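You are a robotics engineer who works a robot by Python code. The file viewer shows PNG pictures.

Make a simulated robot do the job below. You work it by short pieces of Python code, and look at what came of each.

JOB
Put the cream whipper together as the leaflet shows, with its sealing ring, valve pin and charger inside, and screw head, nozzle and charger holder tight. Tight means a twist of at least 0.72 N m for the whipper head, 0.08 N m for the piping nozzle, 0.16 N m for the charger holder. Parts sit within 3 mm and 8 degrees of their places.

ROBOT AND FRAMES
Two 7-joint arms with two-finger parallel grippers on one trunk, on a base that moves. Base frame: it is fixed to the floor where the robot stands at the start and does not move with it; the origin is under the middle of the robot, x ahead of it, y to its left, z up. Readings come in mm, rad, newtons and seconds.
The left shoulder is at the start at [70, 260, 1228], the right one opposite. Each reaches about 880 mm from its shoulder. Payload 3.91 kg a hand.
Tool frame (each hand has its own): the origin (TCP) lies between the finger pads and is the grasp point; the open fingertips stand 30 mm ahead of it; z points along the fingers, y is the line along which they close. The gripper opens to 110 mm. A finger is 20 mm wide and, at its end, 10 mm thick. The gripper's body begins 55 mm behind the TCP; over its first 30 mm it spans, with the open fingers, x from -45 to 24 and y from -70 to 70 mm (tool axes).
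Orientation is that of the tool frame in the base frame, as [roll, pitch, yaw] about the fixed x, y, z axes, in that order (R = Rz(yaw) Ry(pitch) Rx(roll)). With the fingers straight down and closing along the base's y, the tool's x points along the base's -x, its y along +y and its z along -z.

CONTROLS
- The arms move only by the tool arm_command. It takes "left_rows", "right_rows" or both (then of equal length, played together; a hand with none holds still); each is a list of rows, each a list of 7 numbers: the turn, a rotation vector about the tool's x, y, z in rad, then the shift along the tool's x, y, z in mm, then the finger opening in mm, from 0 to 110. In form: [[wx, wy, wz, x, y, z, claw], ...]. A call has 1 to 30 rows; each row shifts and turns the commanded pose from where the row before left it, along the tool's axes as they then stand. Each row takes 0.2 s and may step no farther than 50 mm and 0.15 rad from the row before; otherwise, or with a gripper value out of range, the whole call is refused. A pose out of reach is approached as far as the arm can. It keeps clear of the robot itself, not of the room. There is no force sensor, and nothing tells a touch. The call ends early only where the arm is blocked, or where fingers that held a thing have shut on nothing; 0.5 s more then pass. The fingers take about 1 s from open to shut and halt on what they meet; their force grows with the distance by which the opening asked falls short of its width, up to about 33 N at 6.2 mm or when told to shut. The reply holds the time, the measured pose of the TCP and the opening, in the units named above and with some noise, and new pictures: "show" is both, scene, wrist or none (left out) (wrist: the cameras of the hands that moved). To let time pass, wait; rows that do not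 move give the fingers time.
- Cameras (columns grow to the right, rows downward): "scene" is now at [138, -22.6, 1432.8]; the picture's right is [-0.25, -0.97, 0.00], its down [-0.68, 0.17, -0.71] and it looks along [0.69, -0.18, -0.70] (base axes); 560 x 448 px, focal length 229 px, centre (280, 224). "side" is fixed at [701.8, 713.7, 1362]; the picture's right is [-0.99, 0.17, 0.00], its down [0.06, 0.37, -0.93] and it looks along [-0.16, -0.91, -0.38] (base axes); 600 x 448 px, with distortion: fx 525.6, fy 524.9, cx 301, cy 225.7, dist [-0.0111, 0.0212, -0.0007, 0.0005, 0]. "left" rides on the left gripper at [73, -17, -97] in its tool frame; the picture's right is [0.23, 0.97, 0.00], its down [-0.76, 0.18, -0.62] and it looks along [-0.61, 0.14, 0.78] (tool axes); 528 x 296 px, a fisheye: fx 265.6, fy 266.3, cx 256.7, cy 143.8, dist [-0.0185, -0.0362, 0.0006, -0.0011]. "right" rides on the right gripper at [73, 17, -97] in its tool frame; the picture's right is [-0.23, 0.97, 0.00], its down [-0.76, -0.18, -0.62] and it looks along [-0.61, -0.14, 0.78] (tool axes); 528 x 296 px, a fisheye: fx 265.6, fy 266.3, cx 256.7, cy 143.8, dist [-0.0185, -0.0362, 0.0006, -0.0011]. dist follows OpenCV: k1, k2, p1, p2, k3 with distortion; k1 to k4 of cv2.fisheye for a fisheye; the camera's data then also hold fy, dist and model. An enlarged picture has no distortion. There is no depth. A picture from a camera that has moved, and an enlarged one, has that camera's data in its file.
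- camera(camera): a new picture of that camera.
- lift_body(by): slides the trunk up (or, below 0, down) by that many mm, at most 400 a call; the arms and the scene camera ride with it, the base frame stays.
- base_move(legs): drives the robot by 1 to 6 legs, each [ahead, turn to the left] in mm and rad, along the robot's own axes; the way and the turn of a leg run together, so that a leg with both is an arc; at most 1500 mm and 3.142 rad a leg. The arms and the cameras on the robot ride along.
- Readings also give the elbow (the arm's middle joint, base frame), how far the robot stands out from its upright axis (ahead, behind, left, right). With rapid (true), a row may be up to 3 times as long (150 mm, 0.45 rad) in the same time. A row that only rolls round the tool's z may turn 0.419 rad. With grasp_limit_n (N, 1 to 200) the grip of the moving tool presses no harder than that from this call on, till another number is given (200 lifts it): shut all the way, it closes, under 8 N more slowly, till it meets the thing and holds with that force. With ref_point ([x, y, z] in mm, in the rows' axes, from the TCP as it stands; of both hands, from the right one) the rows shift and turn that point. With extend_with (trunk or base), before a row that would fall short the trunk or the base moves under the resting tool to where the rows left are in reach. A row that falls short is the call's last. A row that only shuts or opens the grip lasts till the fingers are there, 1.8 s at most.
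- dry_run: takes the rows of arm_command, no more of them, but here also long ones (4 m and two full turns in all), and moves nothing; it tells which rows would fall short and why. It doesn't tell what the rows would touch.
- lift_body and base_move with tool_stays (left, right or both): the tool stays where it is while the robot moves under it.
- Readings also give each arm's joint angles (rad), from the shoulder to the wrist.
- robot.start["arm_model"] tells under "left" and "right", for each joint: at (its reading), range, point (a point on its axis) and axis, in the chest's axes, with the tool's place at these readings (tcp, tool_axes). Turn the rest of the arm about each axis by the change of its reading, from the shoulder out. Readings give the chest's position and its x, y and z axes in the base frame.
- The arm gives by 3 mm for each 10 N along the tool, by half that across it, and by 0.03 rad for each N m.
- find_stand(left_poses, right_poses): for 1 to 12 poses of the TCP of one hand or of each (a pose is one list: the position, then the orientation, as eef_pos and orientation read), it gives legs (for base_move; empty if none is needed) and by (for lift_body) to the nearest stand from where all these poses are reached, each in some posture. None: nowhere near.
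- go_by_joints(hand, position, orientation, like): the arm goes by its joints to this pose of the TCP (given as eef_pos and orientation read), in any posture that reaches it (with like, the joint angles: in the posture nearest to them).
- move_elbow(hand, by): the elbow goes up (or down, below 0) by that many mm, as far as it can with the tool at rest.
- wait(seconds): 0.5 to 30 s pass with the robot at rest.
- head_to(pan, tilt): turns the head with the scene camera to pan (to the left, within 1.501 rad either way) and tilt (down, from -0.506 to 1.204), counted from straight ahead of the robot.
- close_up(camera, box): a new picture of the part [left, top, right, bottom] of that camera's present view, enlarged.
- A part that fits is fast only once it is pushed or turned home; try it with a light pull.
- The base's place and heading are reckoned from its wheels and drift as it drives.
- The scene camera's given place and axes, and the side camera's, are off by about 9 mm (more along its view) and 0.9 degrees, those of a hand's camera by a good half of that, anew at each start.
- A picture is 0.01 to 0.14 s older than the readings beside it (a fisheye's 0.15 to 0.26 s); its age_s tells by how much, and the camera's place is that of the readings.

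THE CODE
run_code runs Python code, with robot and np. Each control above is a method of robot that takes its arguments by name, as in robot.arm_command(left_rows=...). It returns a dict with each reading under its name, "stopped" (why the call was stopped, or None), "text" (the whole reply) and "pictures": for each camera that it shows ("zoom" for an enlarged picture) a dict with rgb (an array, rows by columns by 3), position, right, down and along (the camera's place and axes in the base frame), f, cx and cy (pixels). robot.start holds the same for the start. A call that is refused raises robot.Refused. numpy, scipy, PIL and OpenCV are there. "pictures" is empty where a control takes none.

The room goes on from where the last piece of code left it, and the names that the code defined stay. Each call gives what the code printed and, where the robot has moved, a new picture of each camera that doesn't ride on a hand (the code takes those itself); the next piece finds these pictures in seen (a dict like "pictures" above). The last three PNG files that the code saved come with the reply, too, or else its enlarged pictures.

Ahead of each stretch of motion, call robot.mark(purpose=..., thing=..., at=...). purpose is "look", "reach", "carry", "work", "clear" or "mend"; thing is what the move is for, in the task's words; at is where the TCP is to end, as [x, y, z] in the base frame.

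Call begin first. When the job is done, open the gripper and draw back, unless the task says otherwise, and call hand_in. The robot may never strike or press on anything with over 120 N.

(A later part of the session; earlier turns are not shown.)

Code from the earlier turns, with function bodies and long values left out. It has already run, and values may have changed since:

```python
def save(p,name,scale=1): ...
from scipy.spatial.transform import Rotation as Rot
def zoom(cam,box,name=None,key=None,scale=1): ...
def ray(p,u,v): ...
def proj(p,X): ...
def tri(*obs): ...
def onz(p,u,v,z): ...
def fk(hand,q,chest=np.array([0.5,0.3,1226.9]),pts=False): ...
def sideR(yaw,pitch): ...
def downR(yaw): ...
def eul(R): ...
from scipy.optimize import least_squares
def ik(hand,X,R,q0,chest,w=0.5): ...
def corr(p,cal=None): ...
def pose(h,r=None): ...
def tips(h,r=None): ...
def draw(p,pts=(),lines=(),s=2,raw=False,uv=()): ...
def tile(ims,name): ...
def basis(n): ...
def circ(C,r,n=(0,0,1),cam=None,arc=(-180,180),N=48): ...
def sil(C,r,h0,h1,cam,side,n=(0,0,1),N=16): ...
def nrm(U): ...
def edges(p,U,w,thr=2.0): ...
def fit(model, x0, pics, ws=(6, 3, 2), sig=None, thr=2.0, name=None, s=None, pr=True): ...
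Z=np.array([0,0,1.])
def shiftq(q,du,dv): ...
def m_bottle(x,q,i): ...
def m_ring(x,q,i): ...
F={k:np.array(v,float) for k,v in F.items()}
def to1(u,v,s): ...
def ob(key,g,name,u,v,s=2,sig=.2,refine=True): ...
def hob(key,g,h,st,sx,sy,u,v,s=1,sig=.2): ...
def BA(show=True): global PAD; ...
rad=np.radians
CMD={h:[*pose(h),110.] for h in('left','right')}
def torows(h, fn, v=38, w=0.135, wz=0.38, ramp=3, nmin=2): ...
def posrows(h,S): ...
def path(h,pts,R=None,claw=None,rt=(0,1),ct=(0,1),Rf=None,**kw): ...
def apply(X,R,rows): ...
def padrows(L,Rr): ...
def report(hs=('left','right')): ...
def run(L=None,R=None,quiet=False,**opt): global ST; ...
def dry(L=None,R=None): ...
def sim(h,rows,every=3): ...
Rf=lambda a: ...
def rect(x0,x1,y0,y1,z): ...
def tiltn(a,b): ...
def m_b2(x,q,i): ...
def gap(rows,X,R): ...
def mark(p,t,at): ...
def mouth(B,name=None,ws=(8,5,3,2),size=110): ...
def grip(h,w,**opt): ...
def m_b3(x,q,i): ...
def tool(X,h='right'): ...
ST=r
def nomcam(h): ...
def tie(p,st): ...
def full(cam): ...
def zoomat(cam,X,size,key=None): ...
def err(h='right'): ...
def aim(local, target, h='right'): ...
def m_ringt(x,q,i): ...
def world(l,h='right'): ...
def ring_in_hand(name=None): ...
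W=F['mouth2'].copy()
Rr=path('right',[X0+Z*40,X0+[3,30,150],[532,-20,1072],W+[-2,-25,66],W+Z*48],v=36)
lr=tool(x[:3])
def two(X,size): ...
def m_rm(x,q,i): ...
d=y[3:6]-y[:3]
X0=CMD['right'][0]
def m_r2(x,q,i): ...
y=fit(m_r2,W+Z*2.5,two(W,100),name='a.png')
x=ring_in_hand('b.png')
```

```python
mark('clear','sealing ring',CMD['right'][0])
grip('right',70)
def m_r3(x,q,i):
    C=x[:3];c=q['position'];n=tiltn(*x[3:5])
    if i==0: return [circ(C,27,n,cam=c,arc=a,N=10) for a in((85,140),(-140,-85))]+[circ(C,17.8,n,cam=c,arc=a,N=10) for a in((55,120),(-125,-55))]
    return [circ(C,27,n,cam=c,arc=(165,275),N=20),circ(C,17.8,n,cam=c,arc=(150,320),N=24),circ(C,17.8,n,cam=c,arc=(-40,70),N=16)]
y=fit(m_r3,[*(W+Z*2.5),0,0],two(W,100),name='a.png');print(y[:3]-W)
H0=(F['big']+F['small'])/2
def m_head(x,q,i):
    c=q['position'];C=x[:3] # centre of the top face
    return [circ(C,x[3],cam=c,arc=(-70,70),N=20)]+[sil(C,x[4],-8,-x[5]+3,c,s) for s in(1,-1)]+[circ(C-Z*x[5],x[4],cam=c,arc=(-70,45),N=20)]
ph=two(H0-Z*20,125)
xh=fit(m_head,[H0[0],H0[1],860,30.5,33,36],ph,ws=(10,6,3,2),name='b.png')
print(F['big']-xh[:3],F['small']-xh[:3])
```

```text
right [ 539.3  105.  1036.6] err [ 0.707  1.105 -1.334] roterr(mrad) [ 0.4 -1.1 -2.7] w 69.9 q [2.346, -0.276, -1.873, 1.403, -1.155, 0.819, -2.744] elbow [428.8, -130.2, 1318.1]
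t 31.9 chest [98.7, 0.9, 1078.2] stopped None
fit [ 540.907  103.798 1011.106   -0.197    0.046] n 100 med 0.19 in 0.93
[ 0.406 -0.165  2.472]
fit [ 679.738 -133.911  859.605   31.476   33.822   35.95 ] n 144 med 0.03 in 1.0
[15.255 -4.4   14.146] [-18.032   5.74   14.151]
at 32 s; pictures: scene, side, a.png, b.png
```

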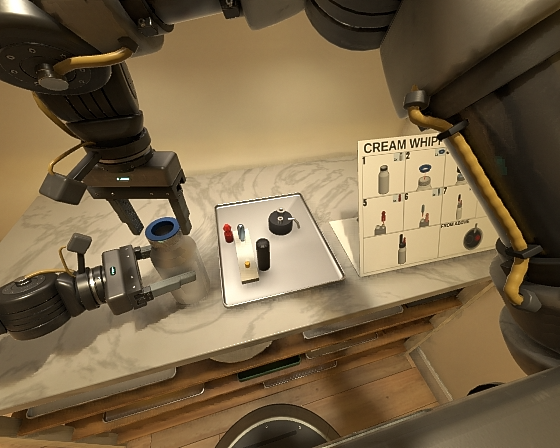

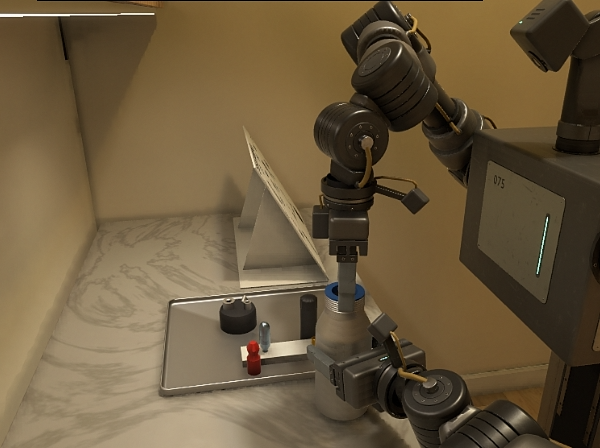

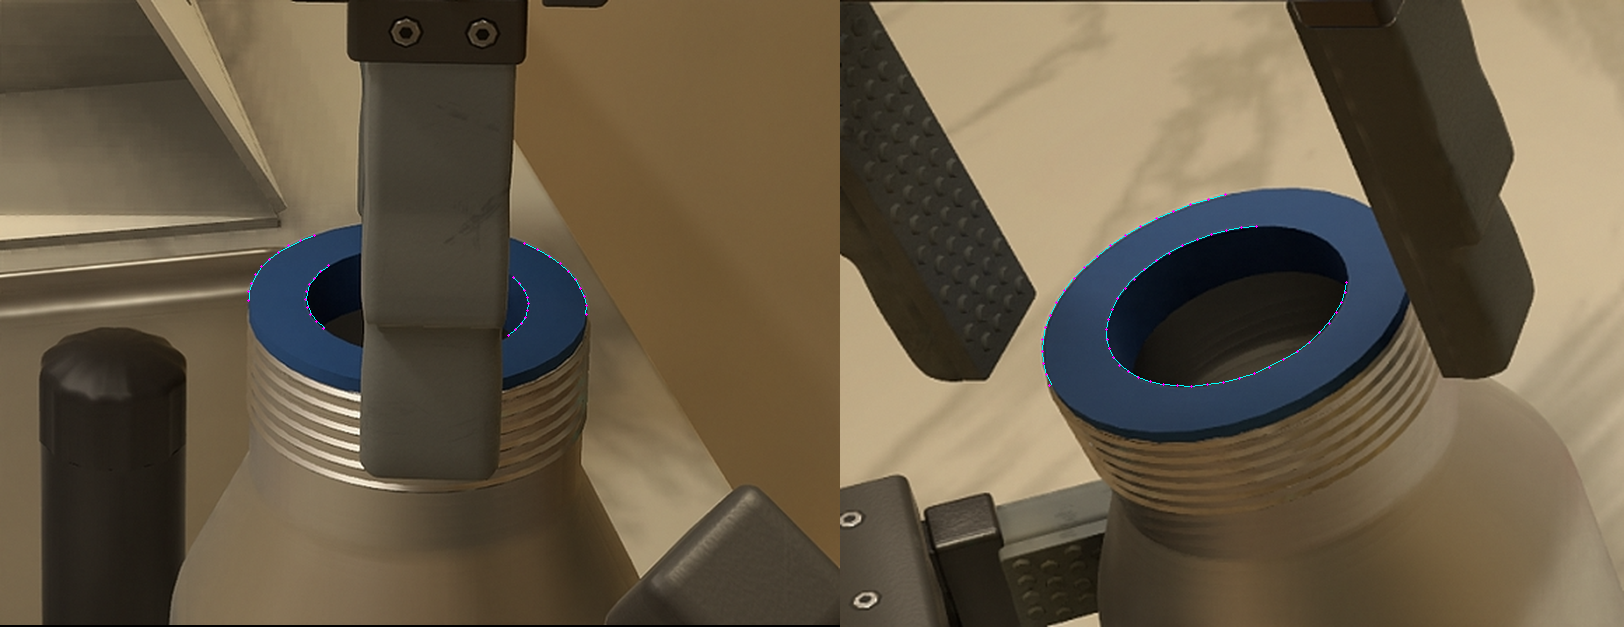

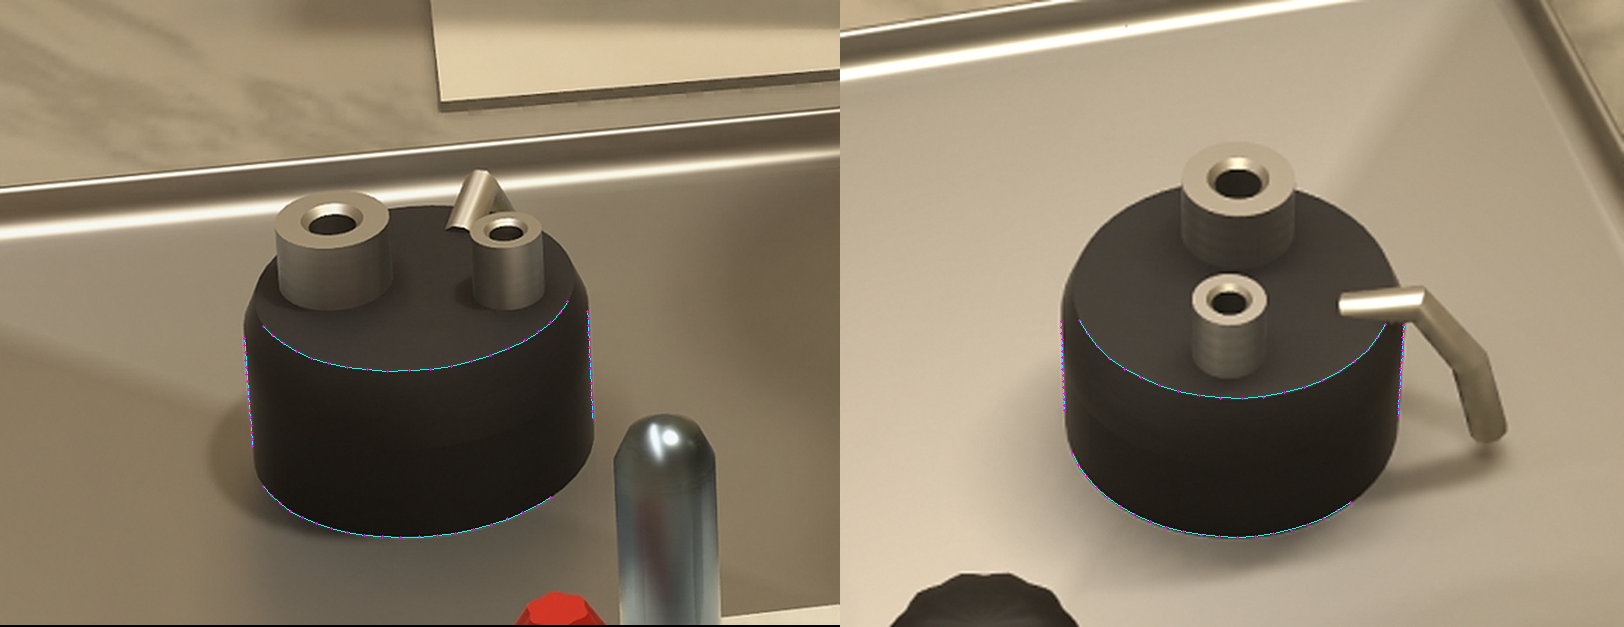

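```python
HD=xh[:3].copy()
LEAF=np.array([[478+142*a,yy,823+257*a] for a in np.linspace(0,1,15) for yy in np.linspace(-275,-700,22)])
def leafgap(rows):
    q=np.array(ST['right_joint angles']);ch=np.array(ST['chest position']);o=[]
    for X,R,c in apply(*CMD['right'][:2],rows):
        q,e=ik('right',X,R,q,ch);PP=fk('right',q,ch,True)[2];ch_=[PP[1],PP[3],PP[4],PP[5],X]
        S=np.concatenate([np.linspace(a,b,12) for a,b in zip(ch_,ch_[1:])]);o.append(np.linalg.norm(S[:,None]-LEAF[None],axis=2).min())
    return np.round(o)
X0=CMD['right'][0]
Rr=path('right',[X0+Z*26,X0+[25,-45,42],[645,-85,1020],HD+[-3,4,95],HD+Z*48],R=downR(rad(-80)),claw=84,ct=(.05,.6),rt=(.08,.85),v=38)
dry(None,Rr);sim('right',Rr);print(leafgap(Rr))
```

```text
rows 14
every row is in reach
0 [ 539.  104. 1050.] [ 2.37 -0.27 -1.88  1.38 -1.16  0.85 -2.77] 0.0 [ 423. -128. 1328.]
3 [ 572.   45. 1079.] [ 2.39 -0.16 -1.92  1.38 -1.25  0.89 -2.69] 0.0 [ 428. -171. 1341.]
6 [ 617.  -38. 1051.] [ 2.3   0.02 -1.97  1.45 -1.29  0.77 -2.46] 0.0 [ 460. -237. 1321.]
9 [ 659. -106. 1000.] [ 2.18  0.14 -2.02  1.45 -1.3   0.64 -2.23] 0.0 [ 487. -285. 1283.]
12 [ 680. -134.  919.] [ 2.03  0.2  -2.05  1.46 -1.24  0.49 -2.09] 0.0 [ 513. -307. 1231.]
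13 [ 680. -134.  908.] [ 2.01  0.2  -2.06  1.46 -1.22  0.46 -2.08] 0.0 [ 516. -308. 1224.]
[339. 349. 343. 322. 293. 264. 237. 212. 192. 174. 160. 155. 144. 136.]
at 32 s; pictures: scene, side
```

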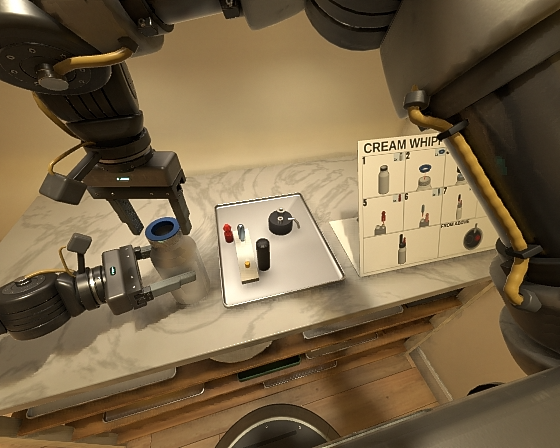

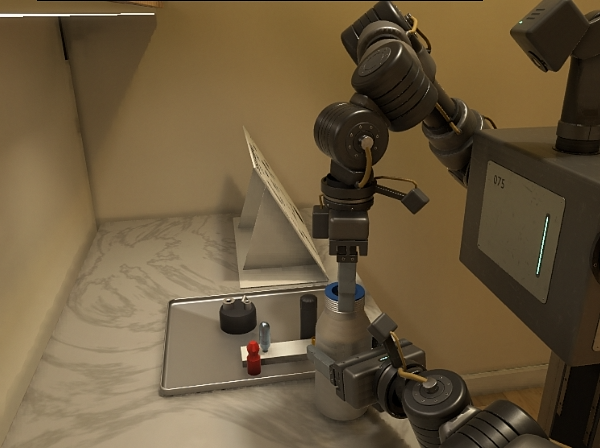

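```python
mark('reach','whipper head',HD)
run(R=Rr)
def m_ports(x,q,i): # x: centre of top face, azimuth of big port
    u=np.array([np.cos(x[3]/20),np.sin(x[3]/20),0]);n=tiltn(*x[4:6]) if len(x)>4 else Z;u=u-(u@n)*n
    B=x[:3]+15.9*u+14.15*n;S=x[:3]-18.9*u+14.15*n
    return [circ(B,11.25,n,N=32),circ(S,7.07,n,N=24)]
ph=[zoomat(c,HD,120) for c in('side','right')]
x=fit(m_ports,[*HD,20*rad(-17)],ph,name='a.png');print(x[:3]-HD,tool(HD))
draw(zoomat('scene',HD,120),tips('right')).save('b.png')
```

```text
right [ 679.7 -133.8  905.9] err [-0.038  0.111 -1.705] roterr(mrad) [2.3 4.1 1.7] w 83.8 q [2.033, 0.187, -2.122, 1.475, -1.154, 0.499, -2.051] elbow [513.2, -304.9, 1231.8]
t 35.5 chest [98.6, 0.9, 1078.3] stopped None
fit [ 679.174 -134.074  859.332   -5.91 ] n 105 med 0.27 in 0.73
[-0.564 -0.163 -0.272] [-0.255  0.184 46.294]
at 36 s; pictures: scene, side, a.png, b.png
```

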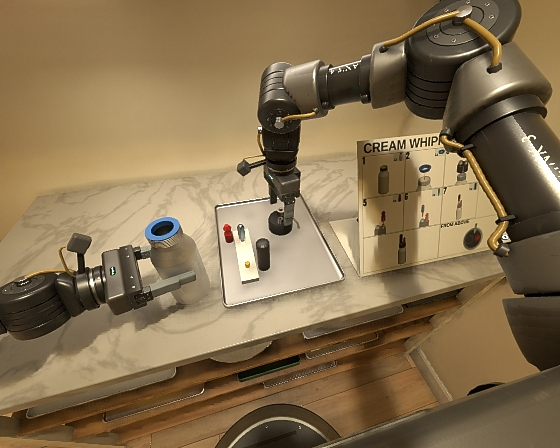

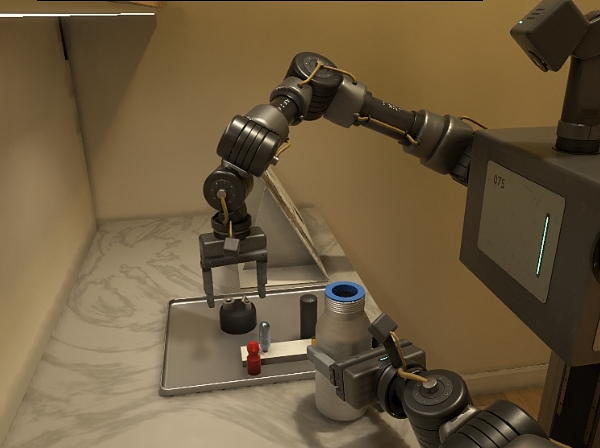

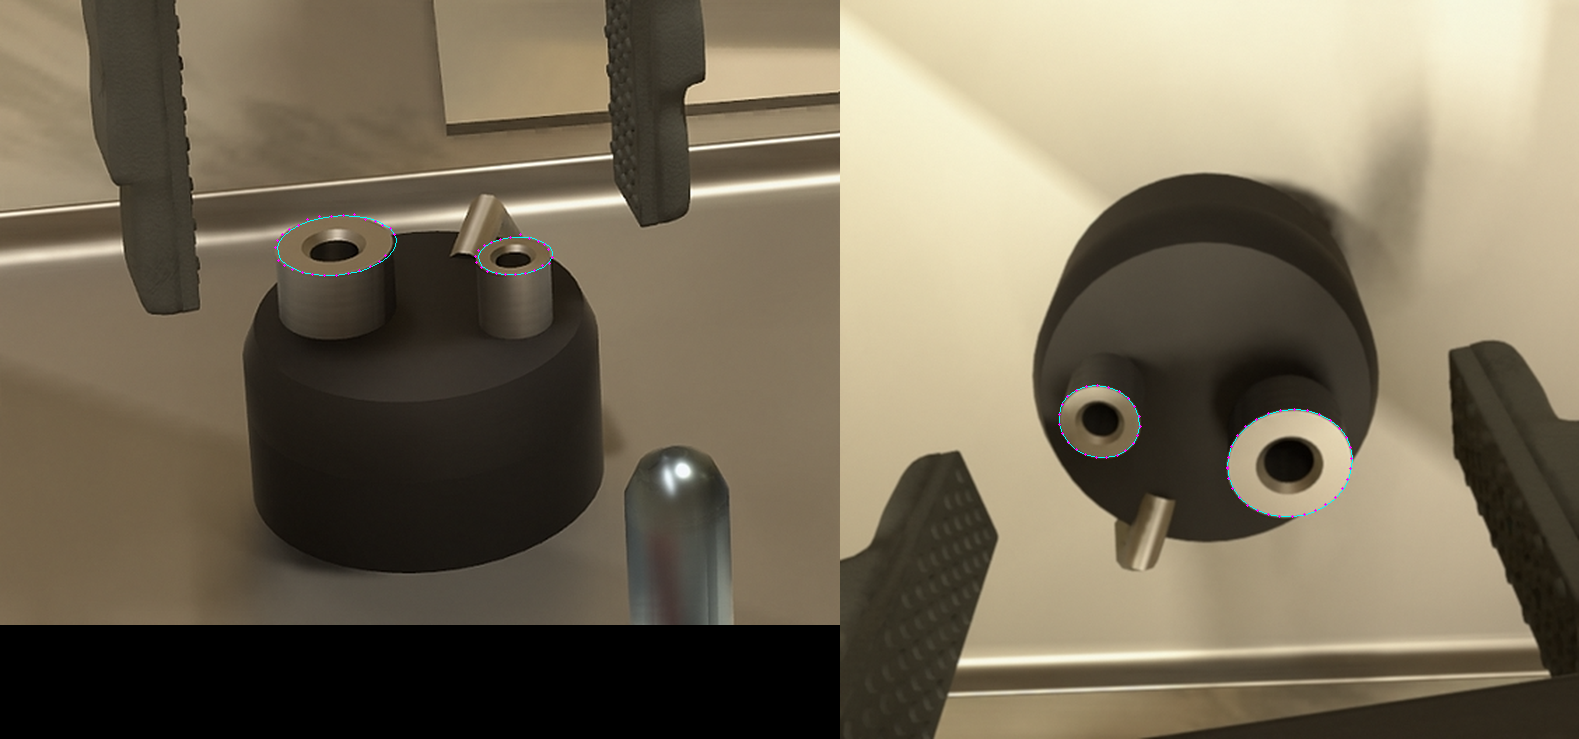

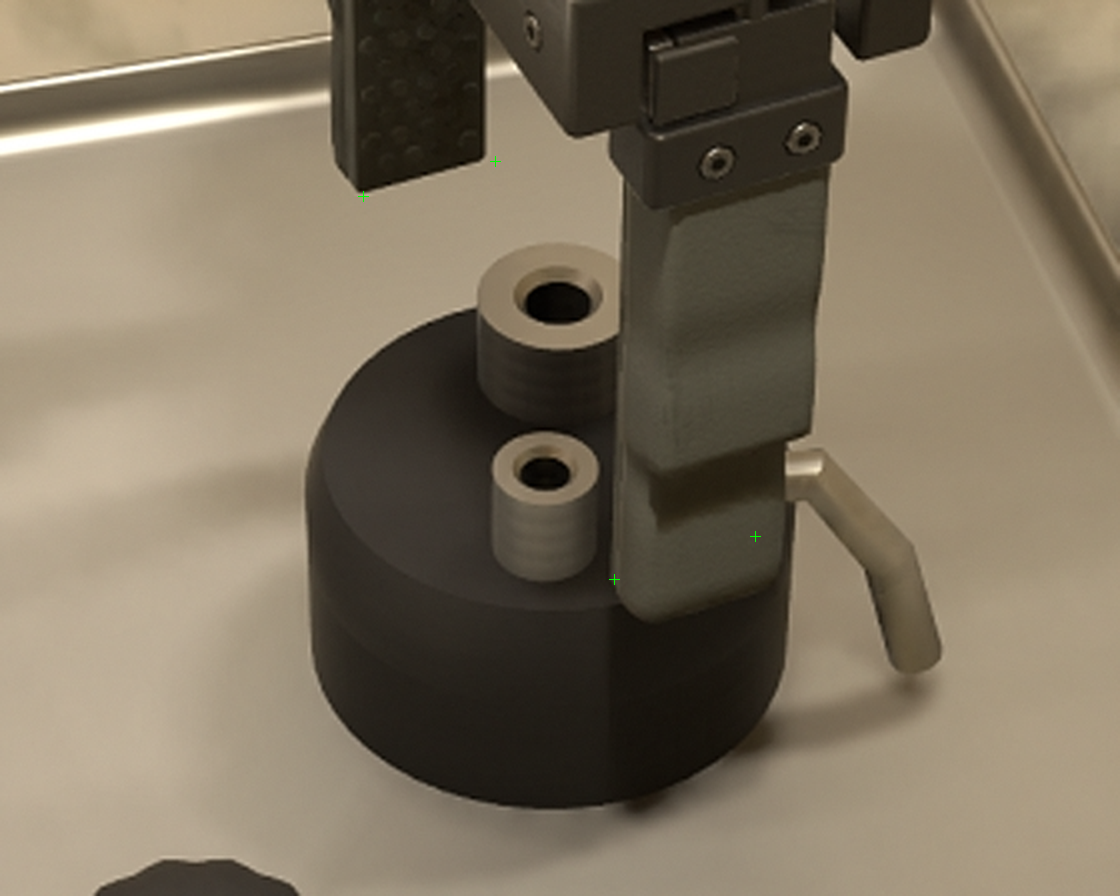

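```python
X0=CMD['right'][0]
run(R=path('right',[X0+[0,0,-46.5]],v=18,ramp=2))
grip('right',0,grasp_limit_n=22)
def head_in_hand(guess,name=None):
    p=zoomat('right',guess[:3],110)
    def m(x,q,i): return m_ports(x,q,i)+[circ(x[:3],31.45,tiltn(*x[4:6]),cam=q['position'],arc=(-70,70),N=20)]
    x=fit(m,guess,[p],name=name);T,R=pose('right')
    u=R.T@[np.cos(x[3]/20),np.sin(x[3]/20),0]
    print('head in tool',tool(x[:3]),'axis',R.T@tiltn(*x[4:6]),'az',np.degrees(np.arctan2(u[1],u[0])));return x,tool(x[:3]),u
x,lh,uh=head_in_hand([*HD,20*rad(-17),0,0],'a.png')
X0=CMD['right'][0]
Rr=path('right',[X0+Z*40,X0+[-25,25,150],[600,-20,1070],W+[12,-25,72],W+Z*48],R=downR(rad(-8)),rt=(.15,.9),v=36)
dry(None,Rr);sim('right',Rr)
```

```text
right [ 680.4 -134.2  859.5] err [ 0.662 -0.289 -1.605] roterr(mrad) [ 4.3  4.4 -0.3] w 83.8 q [1.95, 0.188, -2.136, 1.482, -1.11, 0.419, -2.035] elbow [521.3, -306.9, 1203.9]
t 36.7 chest [98.6, 0.9, 1078.3] stopped None
right [ 680.4 -134.5  859.3] err [ 0.662 -0.589 -1.805] roterr(mrad) [ 4.   6.4 -0.3] w 67.3 q [1.95, 0.188, -2.138, 1.48, -1.11, 0.421, -2.037] elbow [521.3, -306.9, 1203.9]
t 37.9 chest [98.6, 0.9, 1078.3] stopped None
fit [ 680.151 -135.13   858.411   -5.871   -0.404   -0.257] n 71 med 0.15 in 1.0
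head in tool [-0.582 -0.349  0.889] axis [ 0.003 -0.01  -1.   ] az 116.80053121744821
rows 15
every row is in reach
0 [ 680. -134.  873.] [ 1.97  0.19 -2.13  1.49 -1.12  0.43 -2.04] 0.0 [ 521. -305. 1211.]
3 [ 671. -126.  962.] [ 2.14  0.17 -2.11  1.48 -1.19  0.6  -2.19] 0.0 [ 494. -297. 1270.]
6 [ 639.  -87. 1037.] [ 2.31  0.09 -2.1   1.49 -1.2   0.77 -2.5 ] 0.0 [ 459. -267. 1322.]
9 [ 593.   -7. 1072.] [ 2.41 -0.05 -2.03  1.48 -1.15  0.88 -2.7 ] 0.0 [ 431. -211. 1349.]
12 [ 551.   82. 1080.] [ 2.47 -0.24 -1.99  1.38 -1.07  0.97 -2.88] 0.0 [ 403. -141. 1352.]
14 [ 541.  104. 1057.] [ 2.43 -0.28 -1.95  1.39 -1.06  0.91 -2.82] 0.0 [ 410. -126. 1339.]
at 38 s; pictures: scene, side, a.png
```

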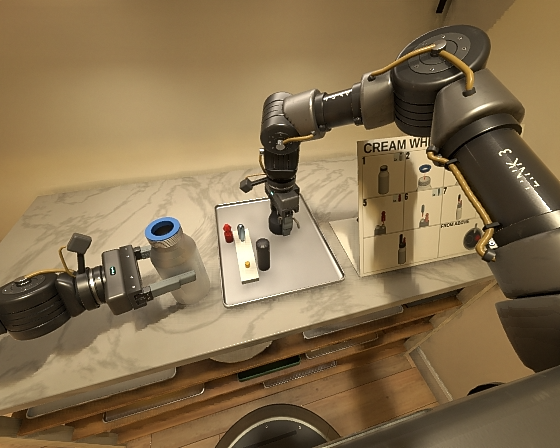

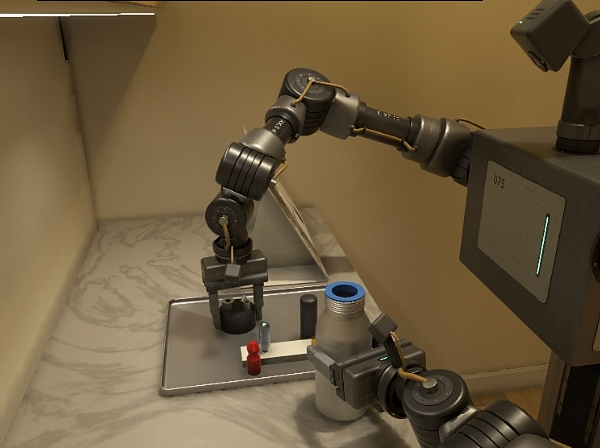

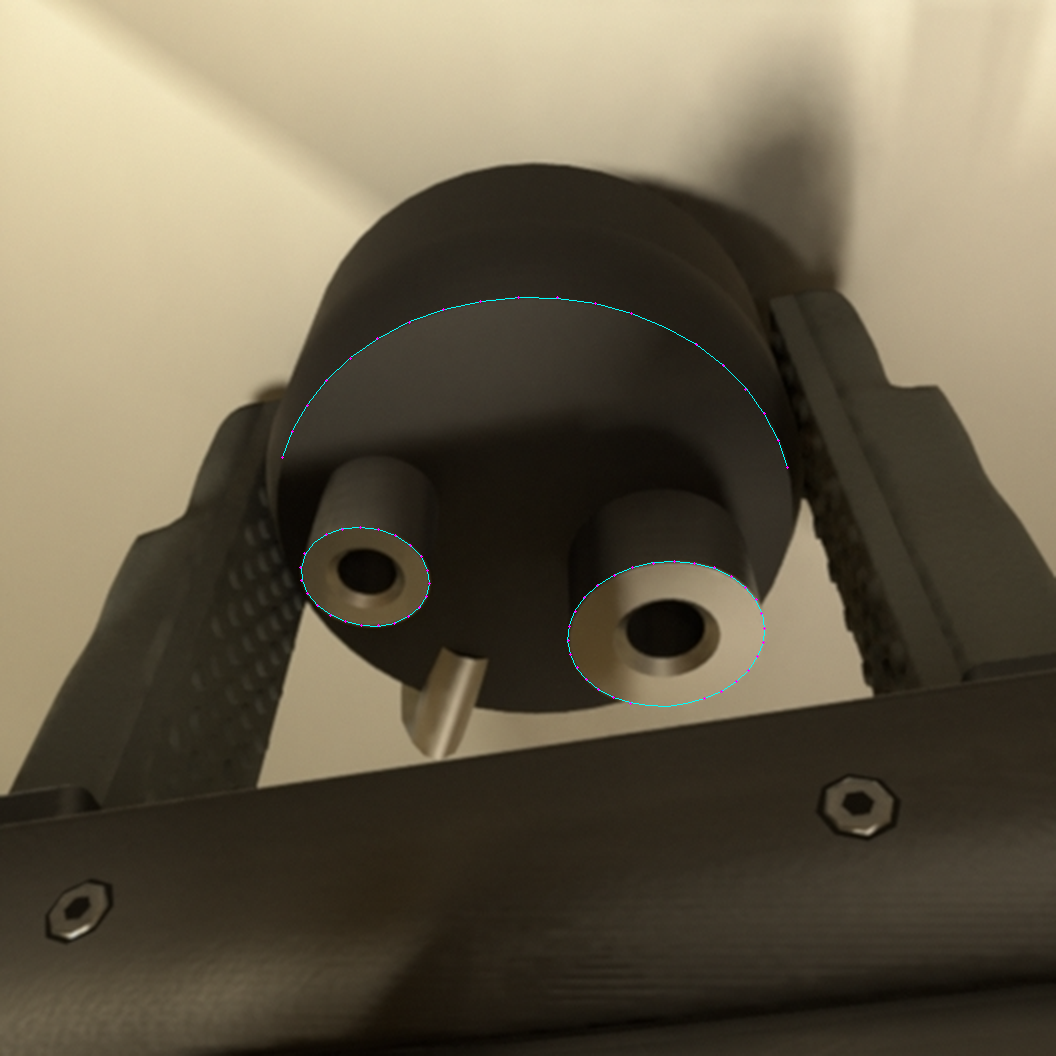

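```python
mark('carry','whipper head',W+Z*30)
run(R=Rr+[[0.]*7])
def head_guess():
    T,R=pose('right');u=R@uh;return [*world(lh),20*np.arctan2(u[1],u[0]),0,0]
x,lh,uh=head_in_hand(head_guess(),'a.png')
pp=two(W+Z*25,120)
tile([draw(p,lines=m_ports(x,None,0)+[circ(x[:3]-36*Z,33.8),circ(W+2.5*Z,27)],s=1.4) for p in pp],'b.png')
```

```text
right [ 538.7  104.8 1055.6] err [-1.801  0.838 -1.034] roterr(mrad) [ 0.7  0.9 -2. ] w 67.3 q [2.372, -0.283, -1.862, 1.353, -1.203, 0.86, -2.885] elbow [423.9, -127.4, 1326.6]
t 41.8 chest [98.7, 0.8, 1078.3] stopped None
fit [ 539.376  104.281 1054.666   19.237   -1.475   -0.58 ] n 76 med 0.05 in 1.0
head in tool [-0.744 -0.419  0.933] axis [ 0.015 -0.007 -1.   ] az 116.7768803769433
at 42 s; pictures: scene, side, a.png, b.png
```

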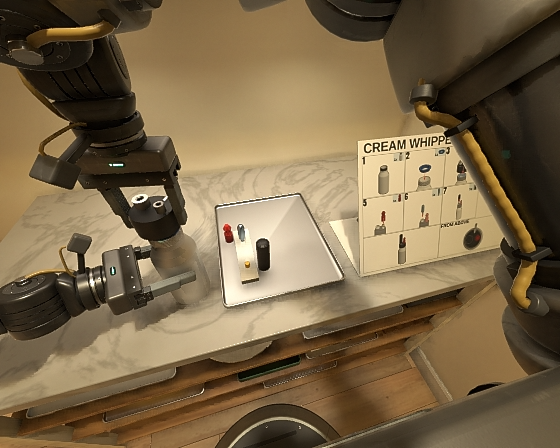

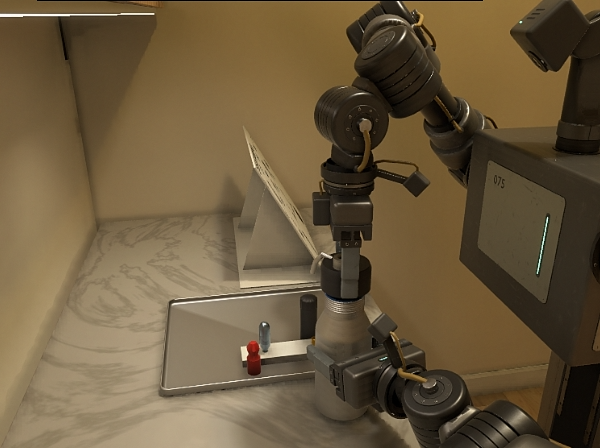

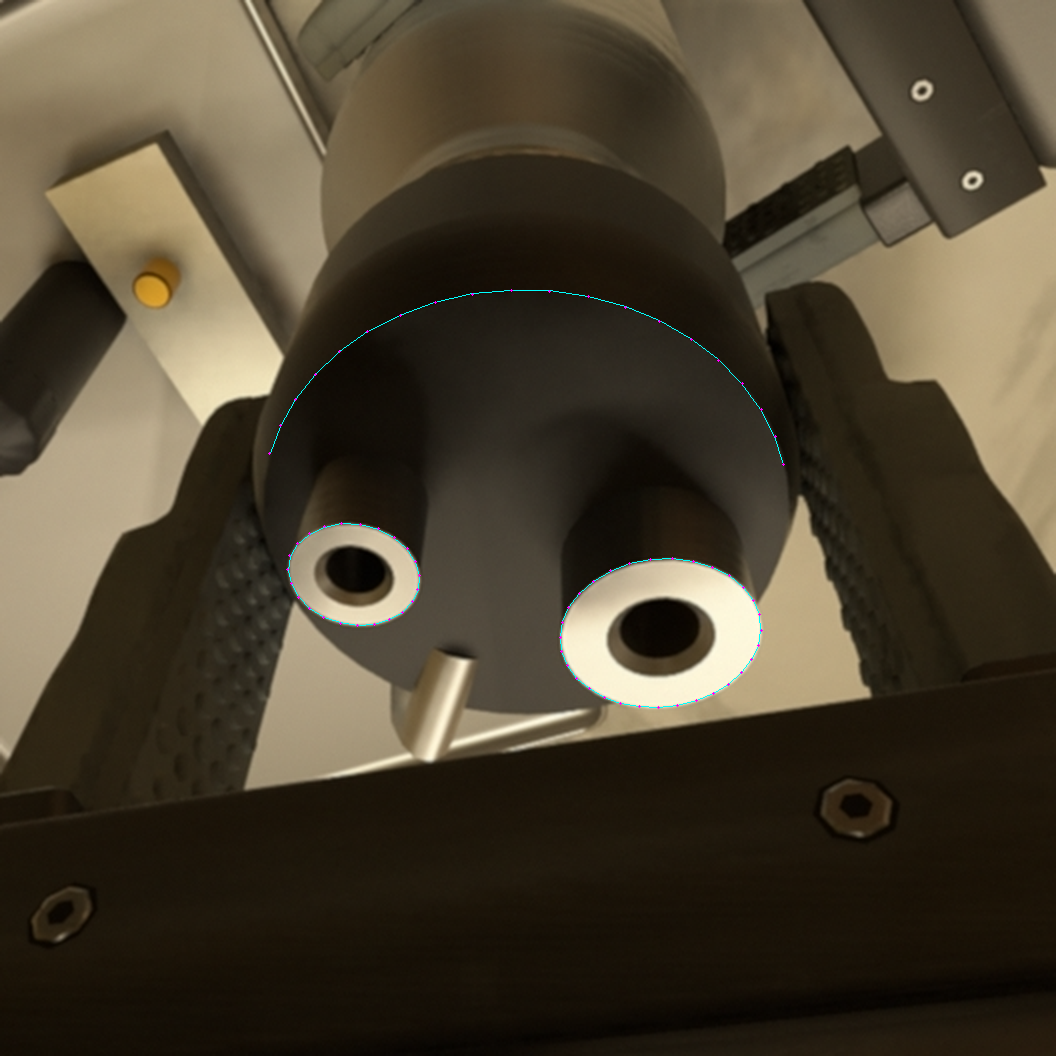

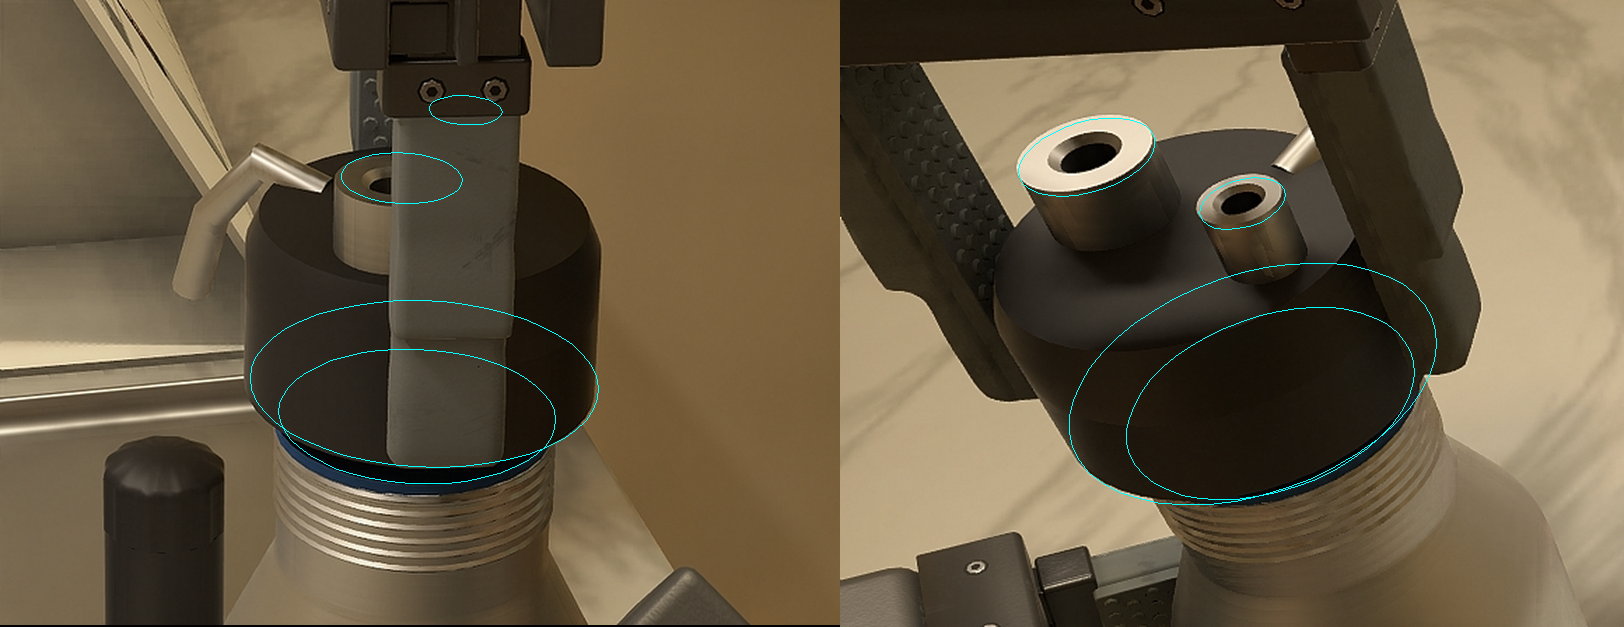

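```python
def occl(cam,Pts,m=1.8):
    out=np.zeros(len(Pts),bool)
    for h in('left','right'):
        T,R=pose(h);w=ST[h+'_gripper_width']/2;s=1 if h=='right' else -1
        boxes=[([-10,w,0],[10,w+10,30]),([-10,-w-10,0],[10,-w,30]),([-11,w,-55],[11,w+16,8]),([-11,-w-16,-55],[11,-w,8]),([-25,-70,-120],[24,70,-55]),([-45,-25,-120],[0,25,-60])]
        o=R.T@(cam-T)
        if np.linalg.norm(o-[73,17*s,-97])>20: boxes.append(([64,17*s-18,-130],[108,17*s+22,-84]))
        D=(Pts-T)@R-o;D[abs(D)<1e-9]=1e-9
        for lo,hi in boxes:
            t1=(np.array(lo)-m-o)/D;t2=(np.array(hi)+m-o)/D
            a=np.minimum(t1,t2).max(1);b=np.maximum(t1,t2).min(1);out|=(a<b)&(a<1)&(b>0)
    return out
def fit(model,x0,pics,ws=(6,3,2),sig=None,thr=2.0,name=None,s=None,pr=True,occ=True):
    x0=np.array(x0,float);x=x0.copy();qs=[corr(p) for p in pics]
    sig=np.full(len(x),50.) if sig is None else np.array(sig,float)
    for w in ws:
        D=[]
        for i,(p,q) in enumerate(zip(pics,qs)):
            D.append([])
            for L in model(x,q,i):
                E,N,ok=edges(p,proj(q,L),w,thr)
                if occ: ok&=~occl(q['position'],L)
                D[-1].append((E,N,ok))
        def f(x):
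            o=[]
            for i,q in enumerate(qs):
                for L,(E,N,ok) in zip(model(x,q,i),D[i]): o.append((((proj(q,L)-E)*N).sum(1))[ok])
            return np.concatenate(o+[(x-x0)/sig])
        npri=len(x)
        def loss(z):
            rho=np.vstack([np.log1p(z),1/(1+z),-1/(1+z)**2]);rho[0,-npri:]=z[-npri:];rho[1,-npri:]=1;rho[2,-npri:]=0;return rho
        so=least_squares(f,x,loss=loss,f_scale=max(.5,w/4));x=so.x
    res=so.fun[:-len(x)]
    if pr:print('fit',x,'n',len(res),'med',round(float(np.median(abs(res))),2),'in',round(float((abs(res)<.8).mean()),2))
    if name:
        s=s or (2 if len(pics)==1 else 1.4 if len(pics)==2 else 1)
        tile([draw(p,lines=model(x,q,i),s=s,uv=np.concatenate([E[ok] for E,N,ok in D[i]])) for i,(p,q) in enumerate(zip(pics,qs))],name)
    return x
def m_headfull(x,q,i):
    c=q['position'];C=x[:3];n=tiltn(*x[4:6])
    return m_ports(x,q,i)+[circ(C,31.45,n,cam=c,arc=(-70,70),N=20)]+[sil(C,33.82,-8,-33,c,s,n) for s in(1,-1)]+[circ(C-n*35.95,33.82,n,cam=c,arc=(-80,80),N=30)]
def m_neck(x,q,i): return [sil([x[0],x[1],W[2]],x[2],-20,-28,q['position'],s,N=10) for s in(1,-1)]
xh=fit(m_headfull,[*(x[:3]+[1,0,0]),x[3],0,0],pp,name='a.png')
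xn=fit(m_neck,[W[0],W[1],26.3],pp,name='b.png')
```

```text
fit [ 540.584  105.069 1054.76    19.145   -0.165   -0.884] n 188 med 0.23 in 0.98
fit [539.459 103.142  26.515] n 22 med 0.19 in 0.64
at 42 s; pictures: a.png, b.png
```

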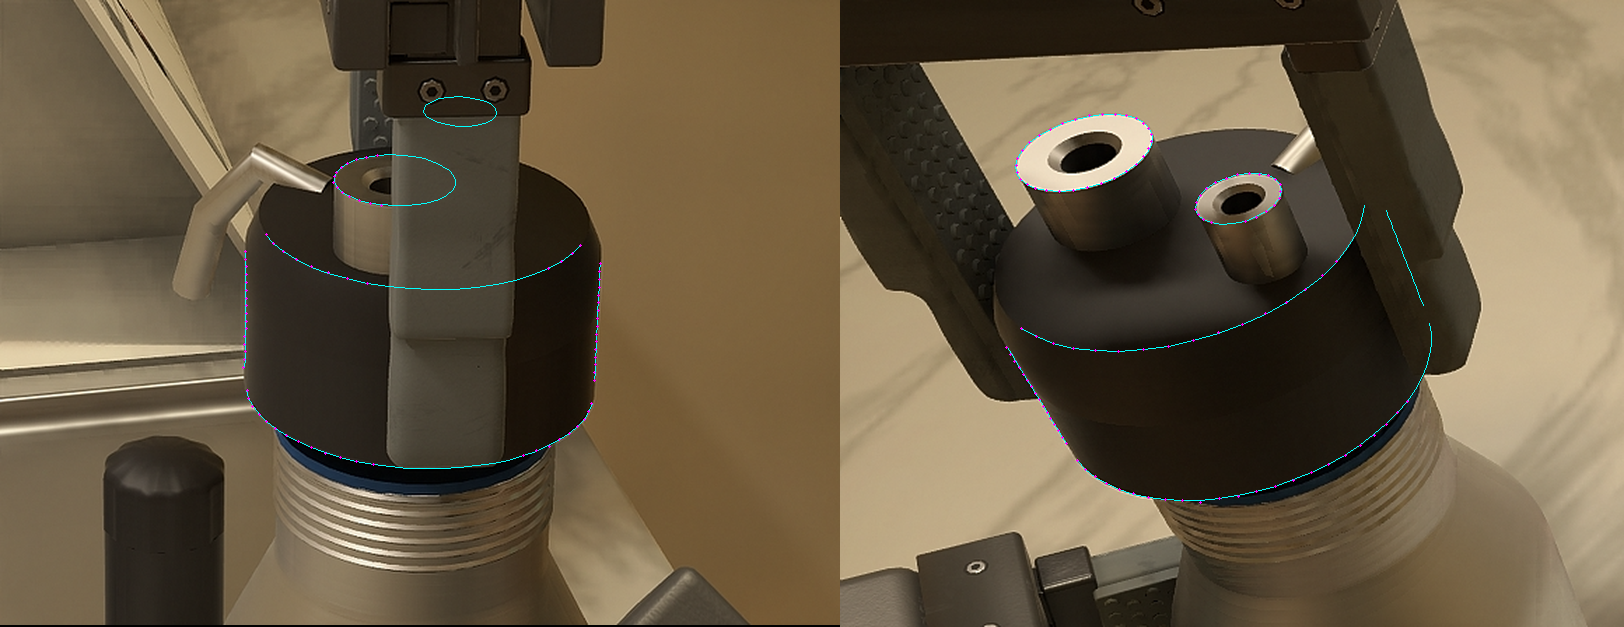

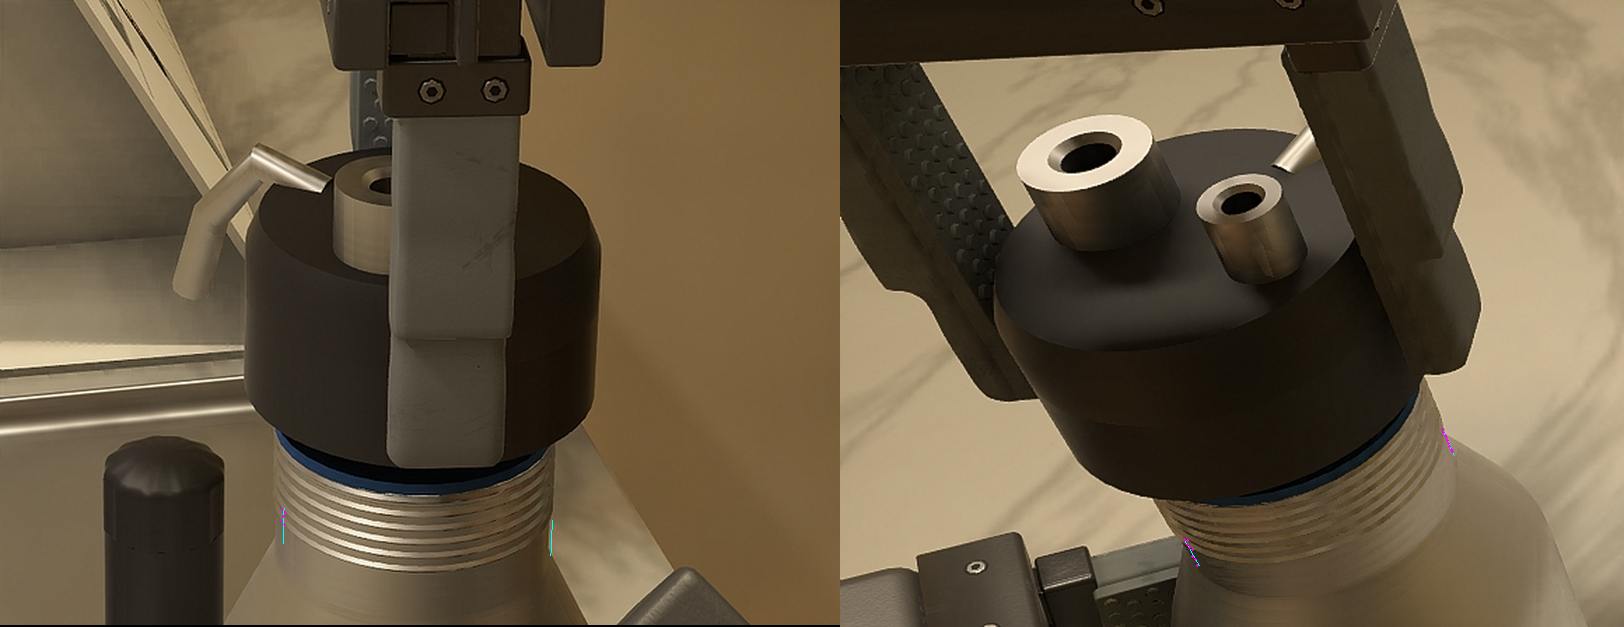

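```python
def head_world(name=None,pr=False):
    g=head_guess();pp=two(np.array(g[:3])-Z*15,120)
    x=fit(m_headfull,g,pp,ws=(8,4,2),name=name,pr=pr);print('HEAD',x[:3],'az',round(np.degrees(x[3]/20),2),'tilt',x[4:6],'| cmd z',round(CMD['right'][0][2],2),'gap',round(x[2]-CMD['right'][0][2],2));return x
X0,R0,_=CMD['right']
R1=Rot.from_rotvec([-.004,0,0]).as_matrix()@R0
run(R=path('right',[X0+[-.1,-1.3,-4],X0+[-.1,-1.3,-14]],R=R1,v=5,ramp=1))
xh=head_world()
for k in range(5):
    if xh[2]-CMD['right'][0][2]>0.3: break
    run(R=path('right',[CMD['right'][0]-Z*3.5],v=5,ramp=1,nmin=1));xh=head_world()
xh=head_world('a.png');x,lh2,uh2=head_in_hand(head_guess(),'b.png')
```

```text
right [ 540.5  103.4 1040.8] err [ 0.099  0.738 -1.834] roterr(mrad) [ 3.6  1.1 -2. ] w 67.3 q [2.37, -0.276, -1.899, 1.4, -1.124, 0.846, -2.827] elbow [420.8, -127.8, 1326.0]
t 42.6 chest [99.5, 1.4, 1077.5] stopped None
HEAD [ 541.993  103.106 1039.953] az 54.83 tilt [-0.21  -0.731] | cmd z 1042.63 gap -2.68
right [ 539.9  103.2 1037.5] err [-0.501  0.538 -1.634] roterr(mrad) [ 3.6  1.1 -2. ] w 67.4 q [2.361, -0.272, -1.895, 1.41, -1.121, 0.836, -2.82] elbow [427.9, -128.2, 1323.2]
t 43.2 chest [99.3, 1.5, 1077.5] stopped None
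HEAD [ 541.421  102.676 1036.157] az 54.6 tilt [ 0.47  -1.154] | cmd z 1039.13 gap -2.98
right [ 540.2  102.3 1037. ] err [-0.201 -0.362  1.366] roterr(mrad) [ 4.4 -1.1 -2. ] w 67.3 q [2.361, -0.271, -1.894, 1.414, -1.121, 0.833, -2.817] elbow [426.8, -132.6, 1325.2]
t 43.6 chest [98.9, 0.8, 1077.7] stopped None
HEAD [ 540.982  102.623 1036.124] az 54.65 tilt [ 0.228 -1.23 ] | cmd z 1035.63 gap 0.49
HEAD [ 540.981  102.626 1036.127] az 54.63 tilt [ 0.226 -1.219] | cmd z 1035.63 gap 0.49
fit [ 540.885  101.776 1036.069   19.105   -1.293   -0.621] n 67 med 0.23 in 1.0
head in tool [-0.751 -0.422  0.932] axis [ 0.011 -0.007 -1.   ] az 117.15484377091813
at 44 s; pictures: scene, side, a.png, b.png
```

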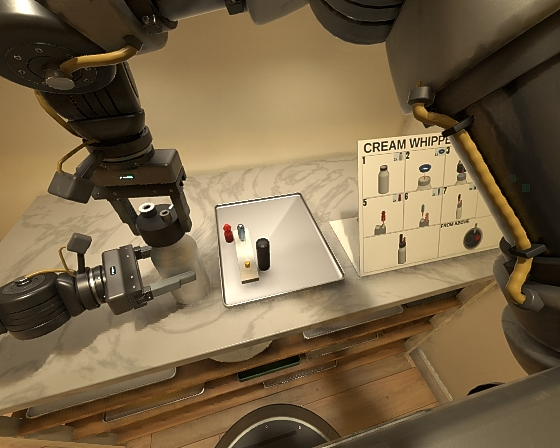

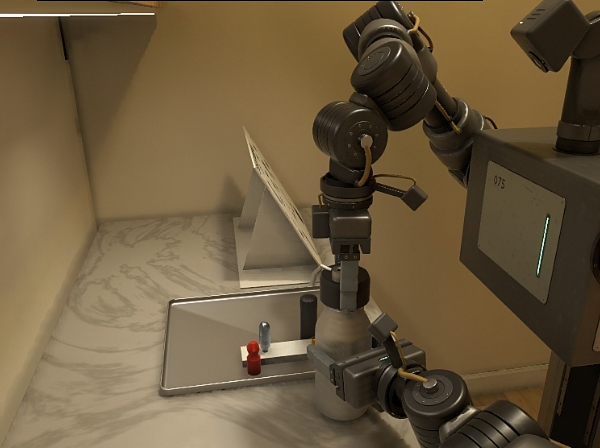

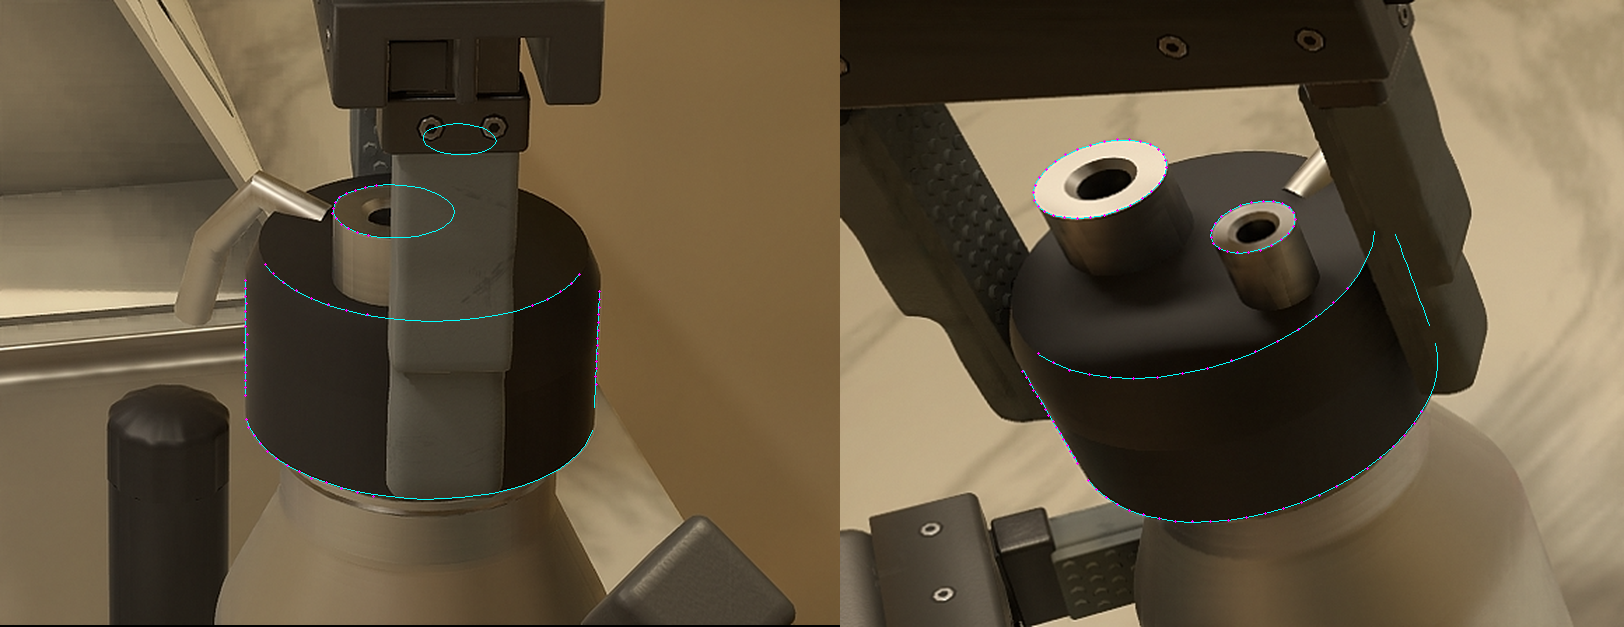

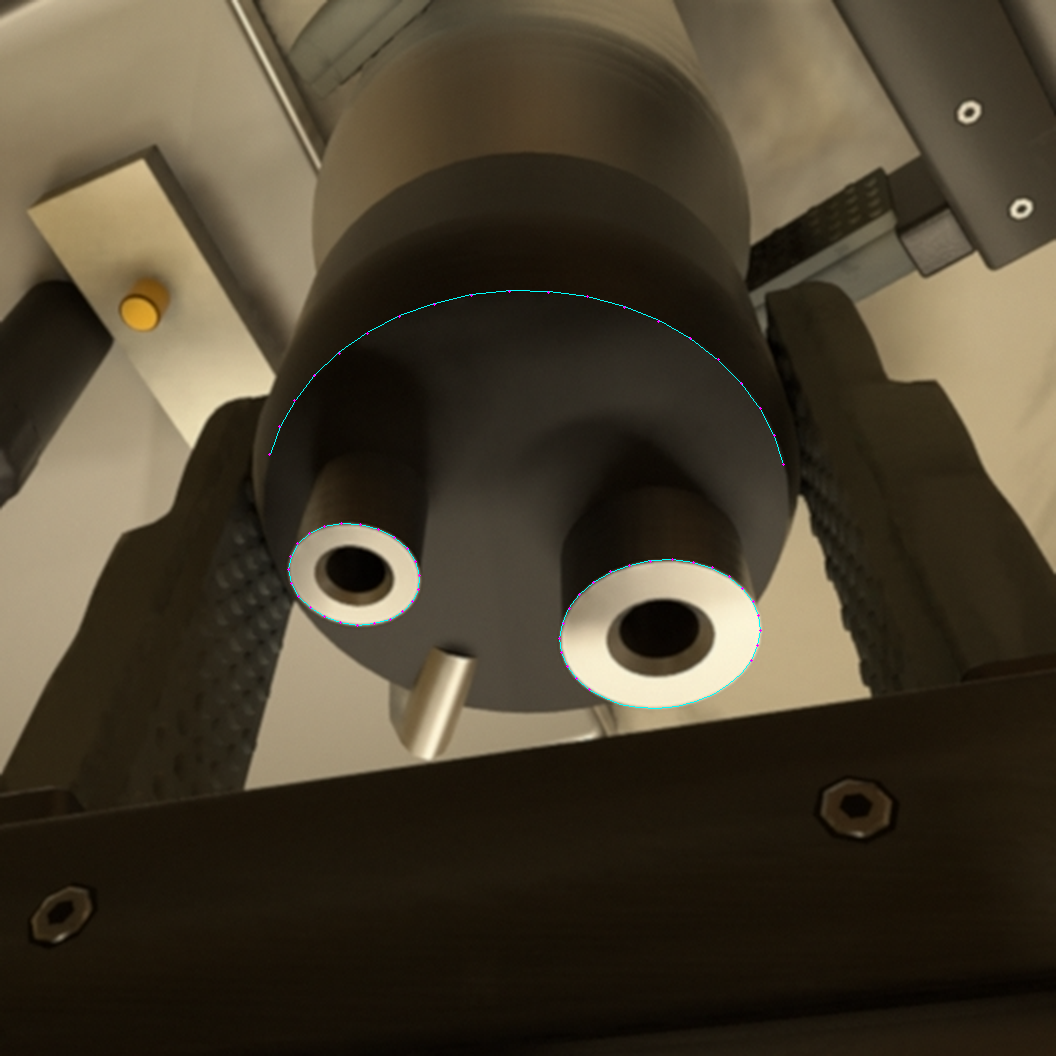

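```python
def screwrows(ang,pitch,axis_l=(0,0,0),step=.3,shift=(0,0,0),claw=None):
    X,R,c=CMD['right'];n=int(np.ceil(abs(ang)/step-1e-9));l=np.array([axis_l[0],axis_l[1],0.]);A=X+R@l;S=[]
    for k in range(1,n+1):
        a=ang*k/n;R2=R@Rot.from_rotvec([0,0,a]).as_matrix()
        S.append((A-R2@l-Z*pitch*a/(2*np.pi)+np.array(shift)*k/n,R2,c if claw is None else claw))
    rows=posrows('right',S)
    for r in rows:r[0]=r[1]=0.
    return rows
def yawerr(h):
    X,R=pose(h);return 1000*Rot.from_matrix(R@CMD[h][1].T).as_rotvec()[2]
def status(name=None):
    global lh,uh
    x,lh,uh=head_in_hand(head_guess());xh=head_world(name);print('yaw err R',round(yawerr('right'),1),'L',round(yawerr('left'),1),'Lpos',ST['left_eef_pos']);return xh
print('L',yawerr('left'),ST['left_eef_pos'])
mark('work','whipper head',CMD['right'][0]-Z*3)
run(R=screwrows(1.2,3,(-.7,-.1),shift=(-.2,.8,0)));xh=status('a.png')
```

```text
L 7.983014815734541 [536.9, 115.3, 923.5]
right [ 540.5  105.  1035.9] err [-0.317  1.03   0.841] roterr(mrad) [2.2 3.3 1. ] w 67.3 q [2.311, -0.278, -1.829, 1.37, -1.241, 0.794, -1.688] elbow [434.3, -129.2, 1315.0]
t 44.9 chest [100.3, 1.2, 1078.2] stopped None
fit [ 540.192  104.205 1034.9     -4.859   -0.431    0.15 ] n 59 med 0.08 in 1.0
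head in tool [-0.701 -0.479  1.003] axis [ 0.001 -0.007 -1.   ] az 117.22373986522425
HEAD [ 540.748  104.23  1035.372] az -14.36 tilt [ 0.298 -0.453] | cmd z 1035.06 gap 0.31
yaw err R 1.0 L 3.1 Lpos [535.9, 115.0, 924.0]
at 45 s; pictures: scene, side, a.png
```

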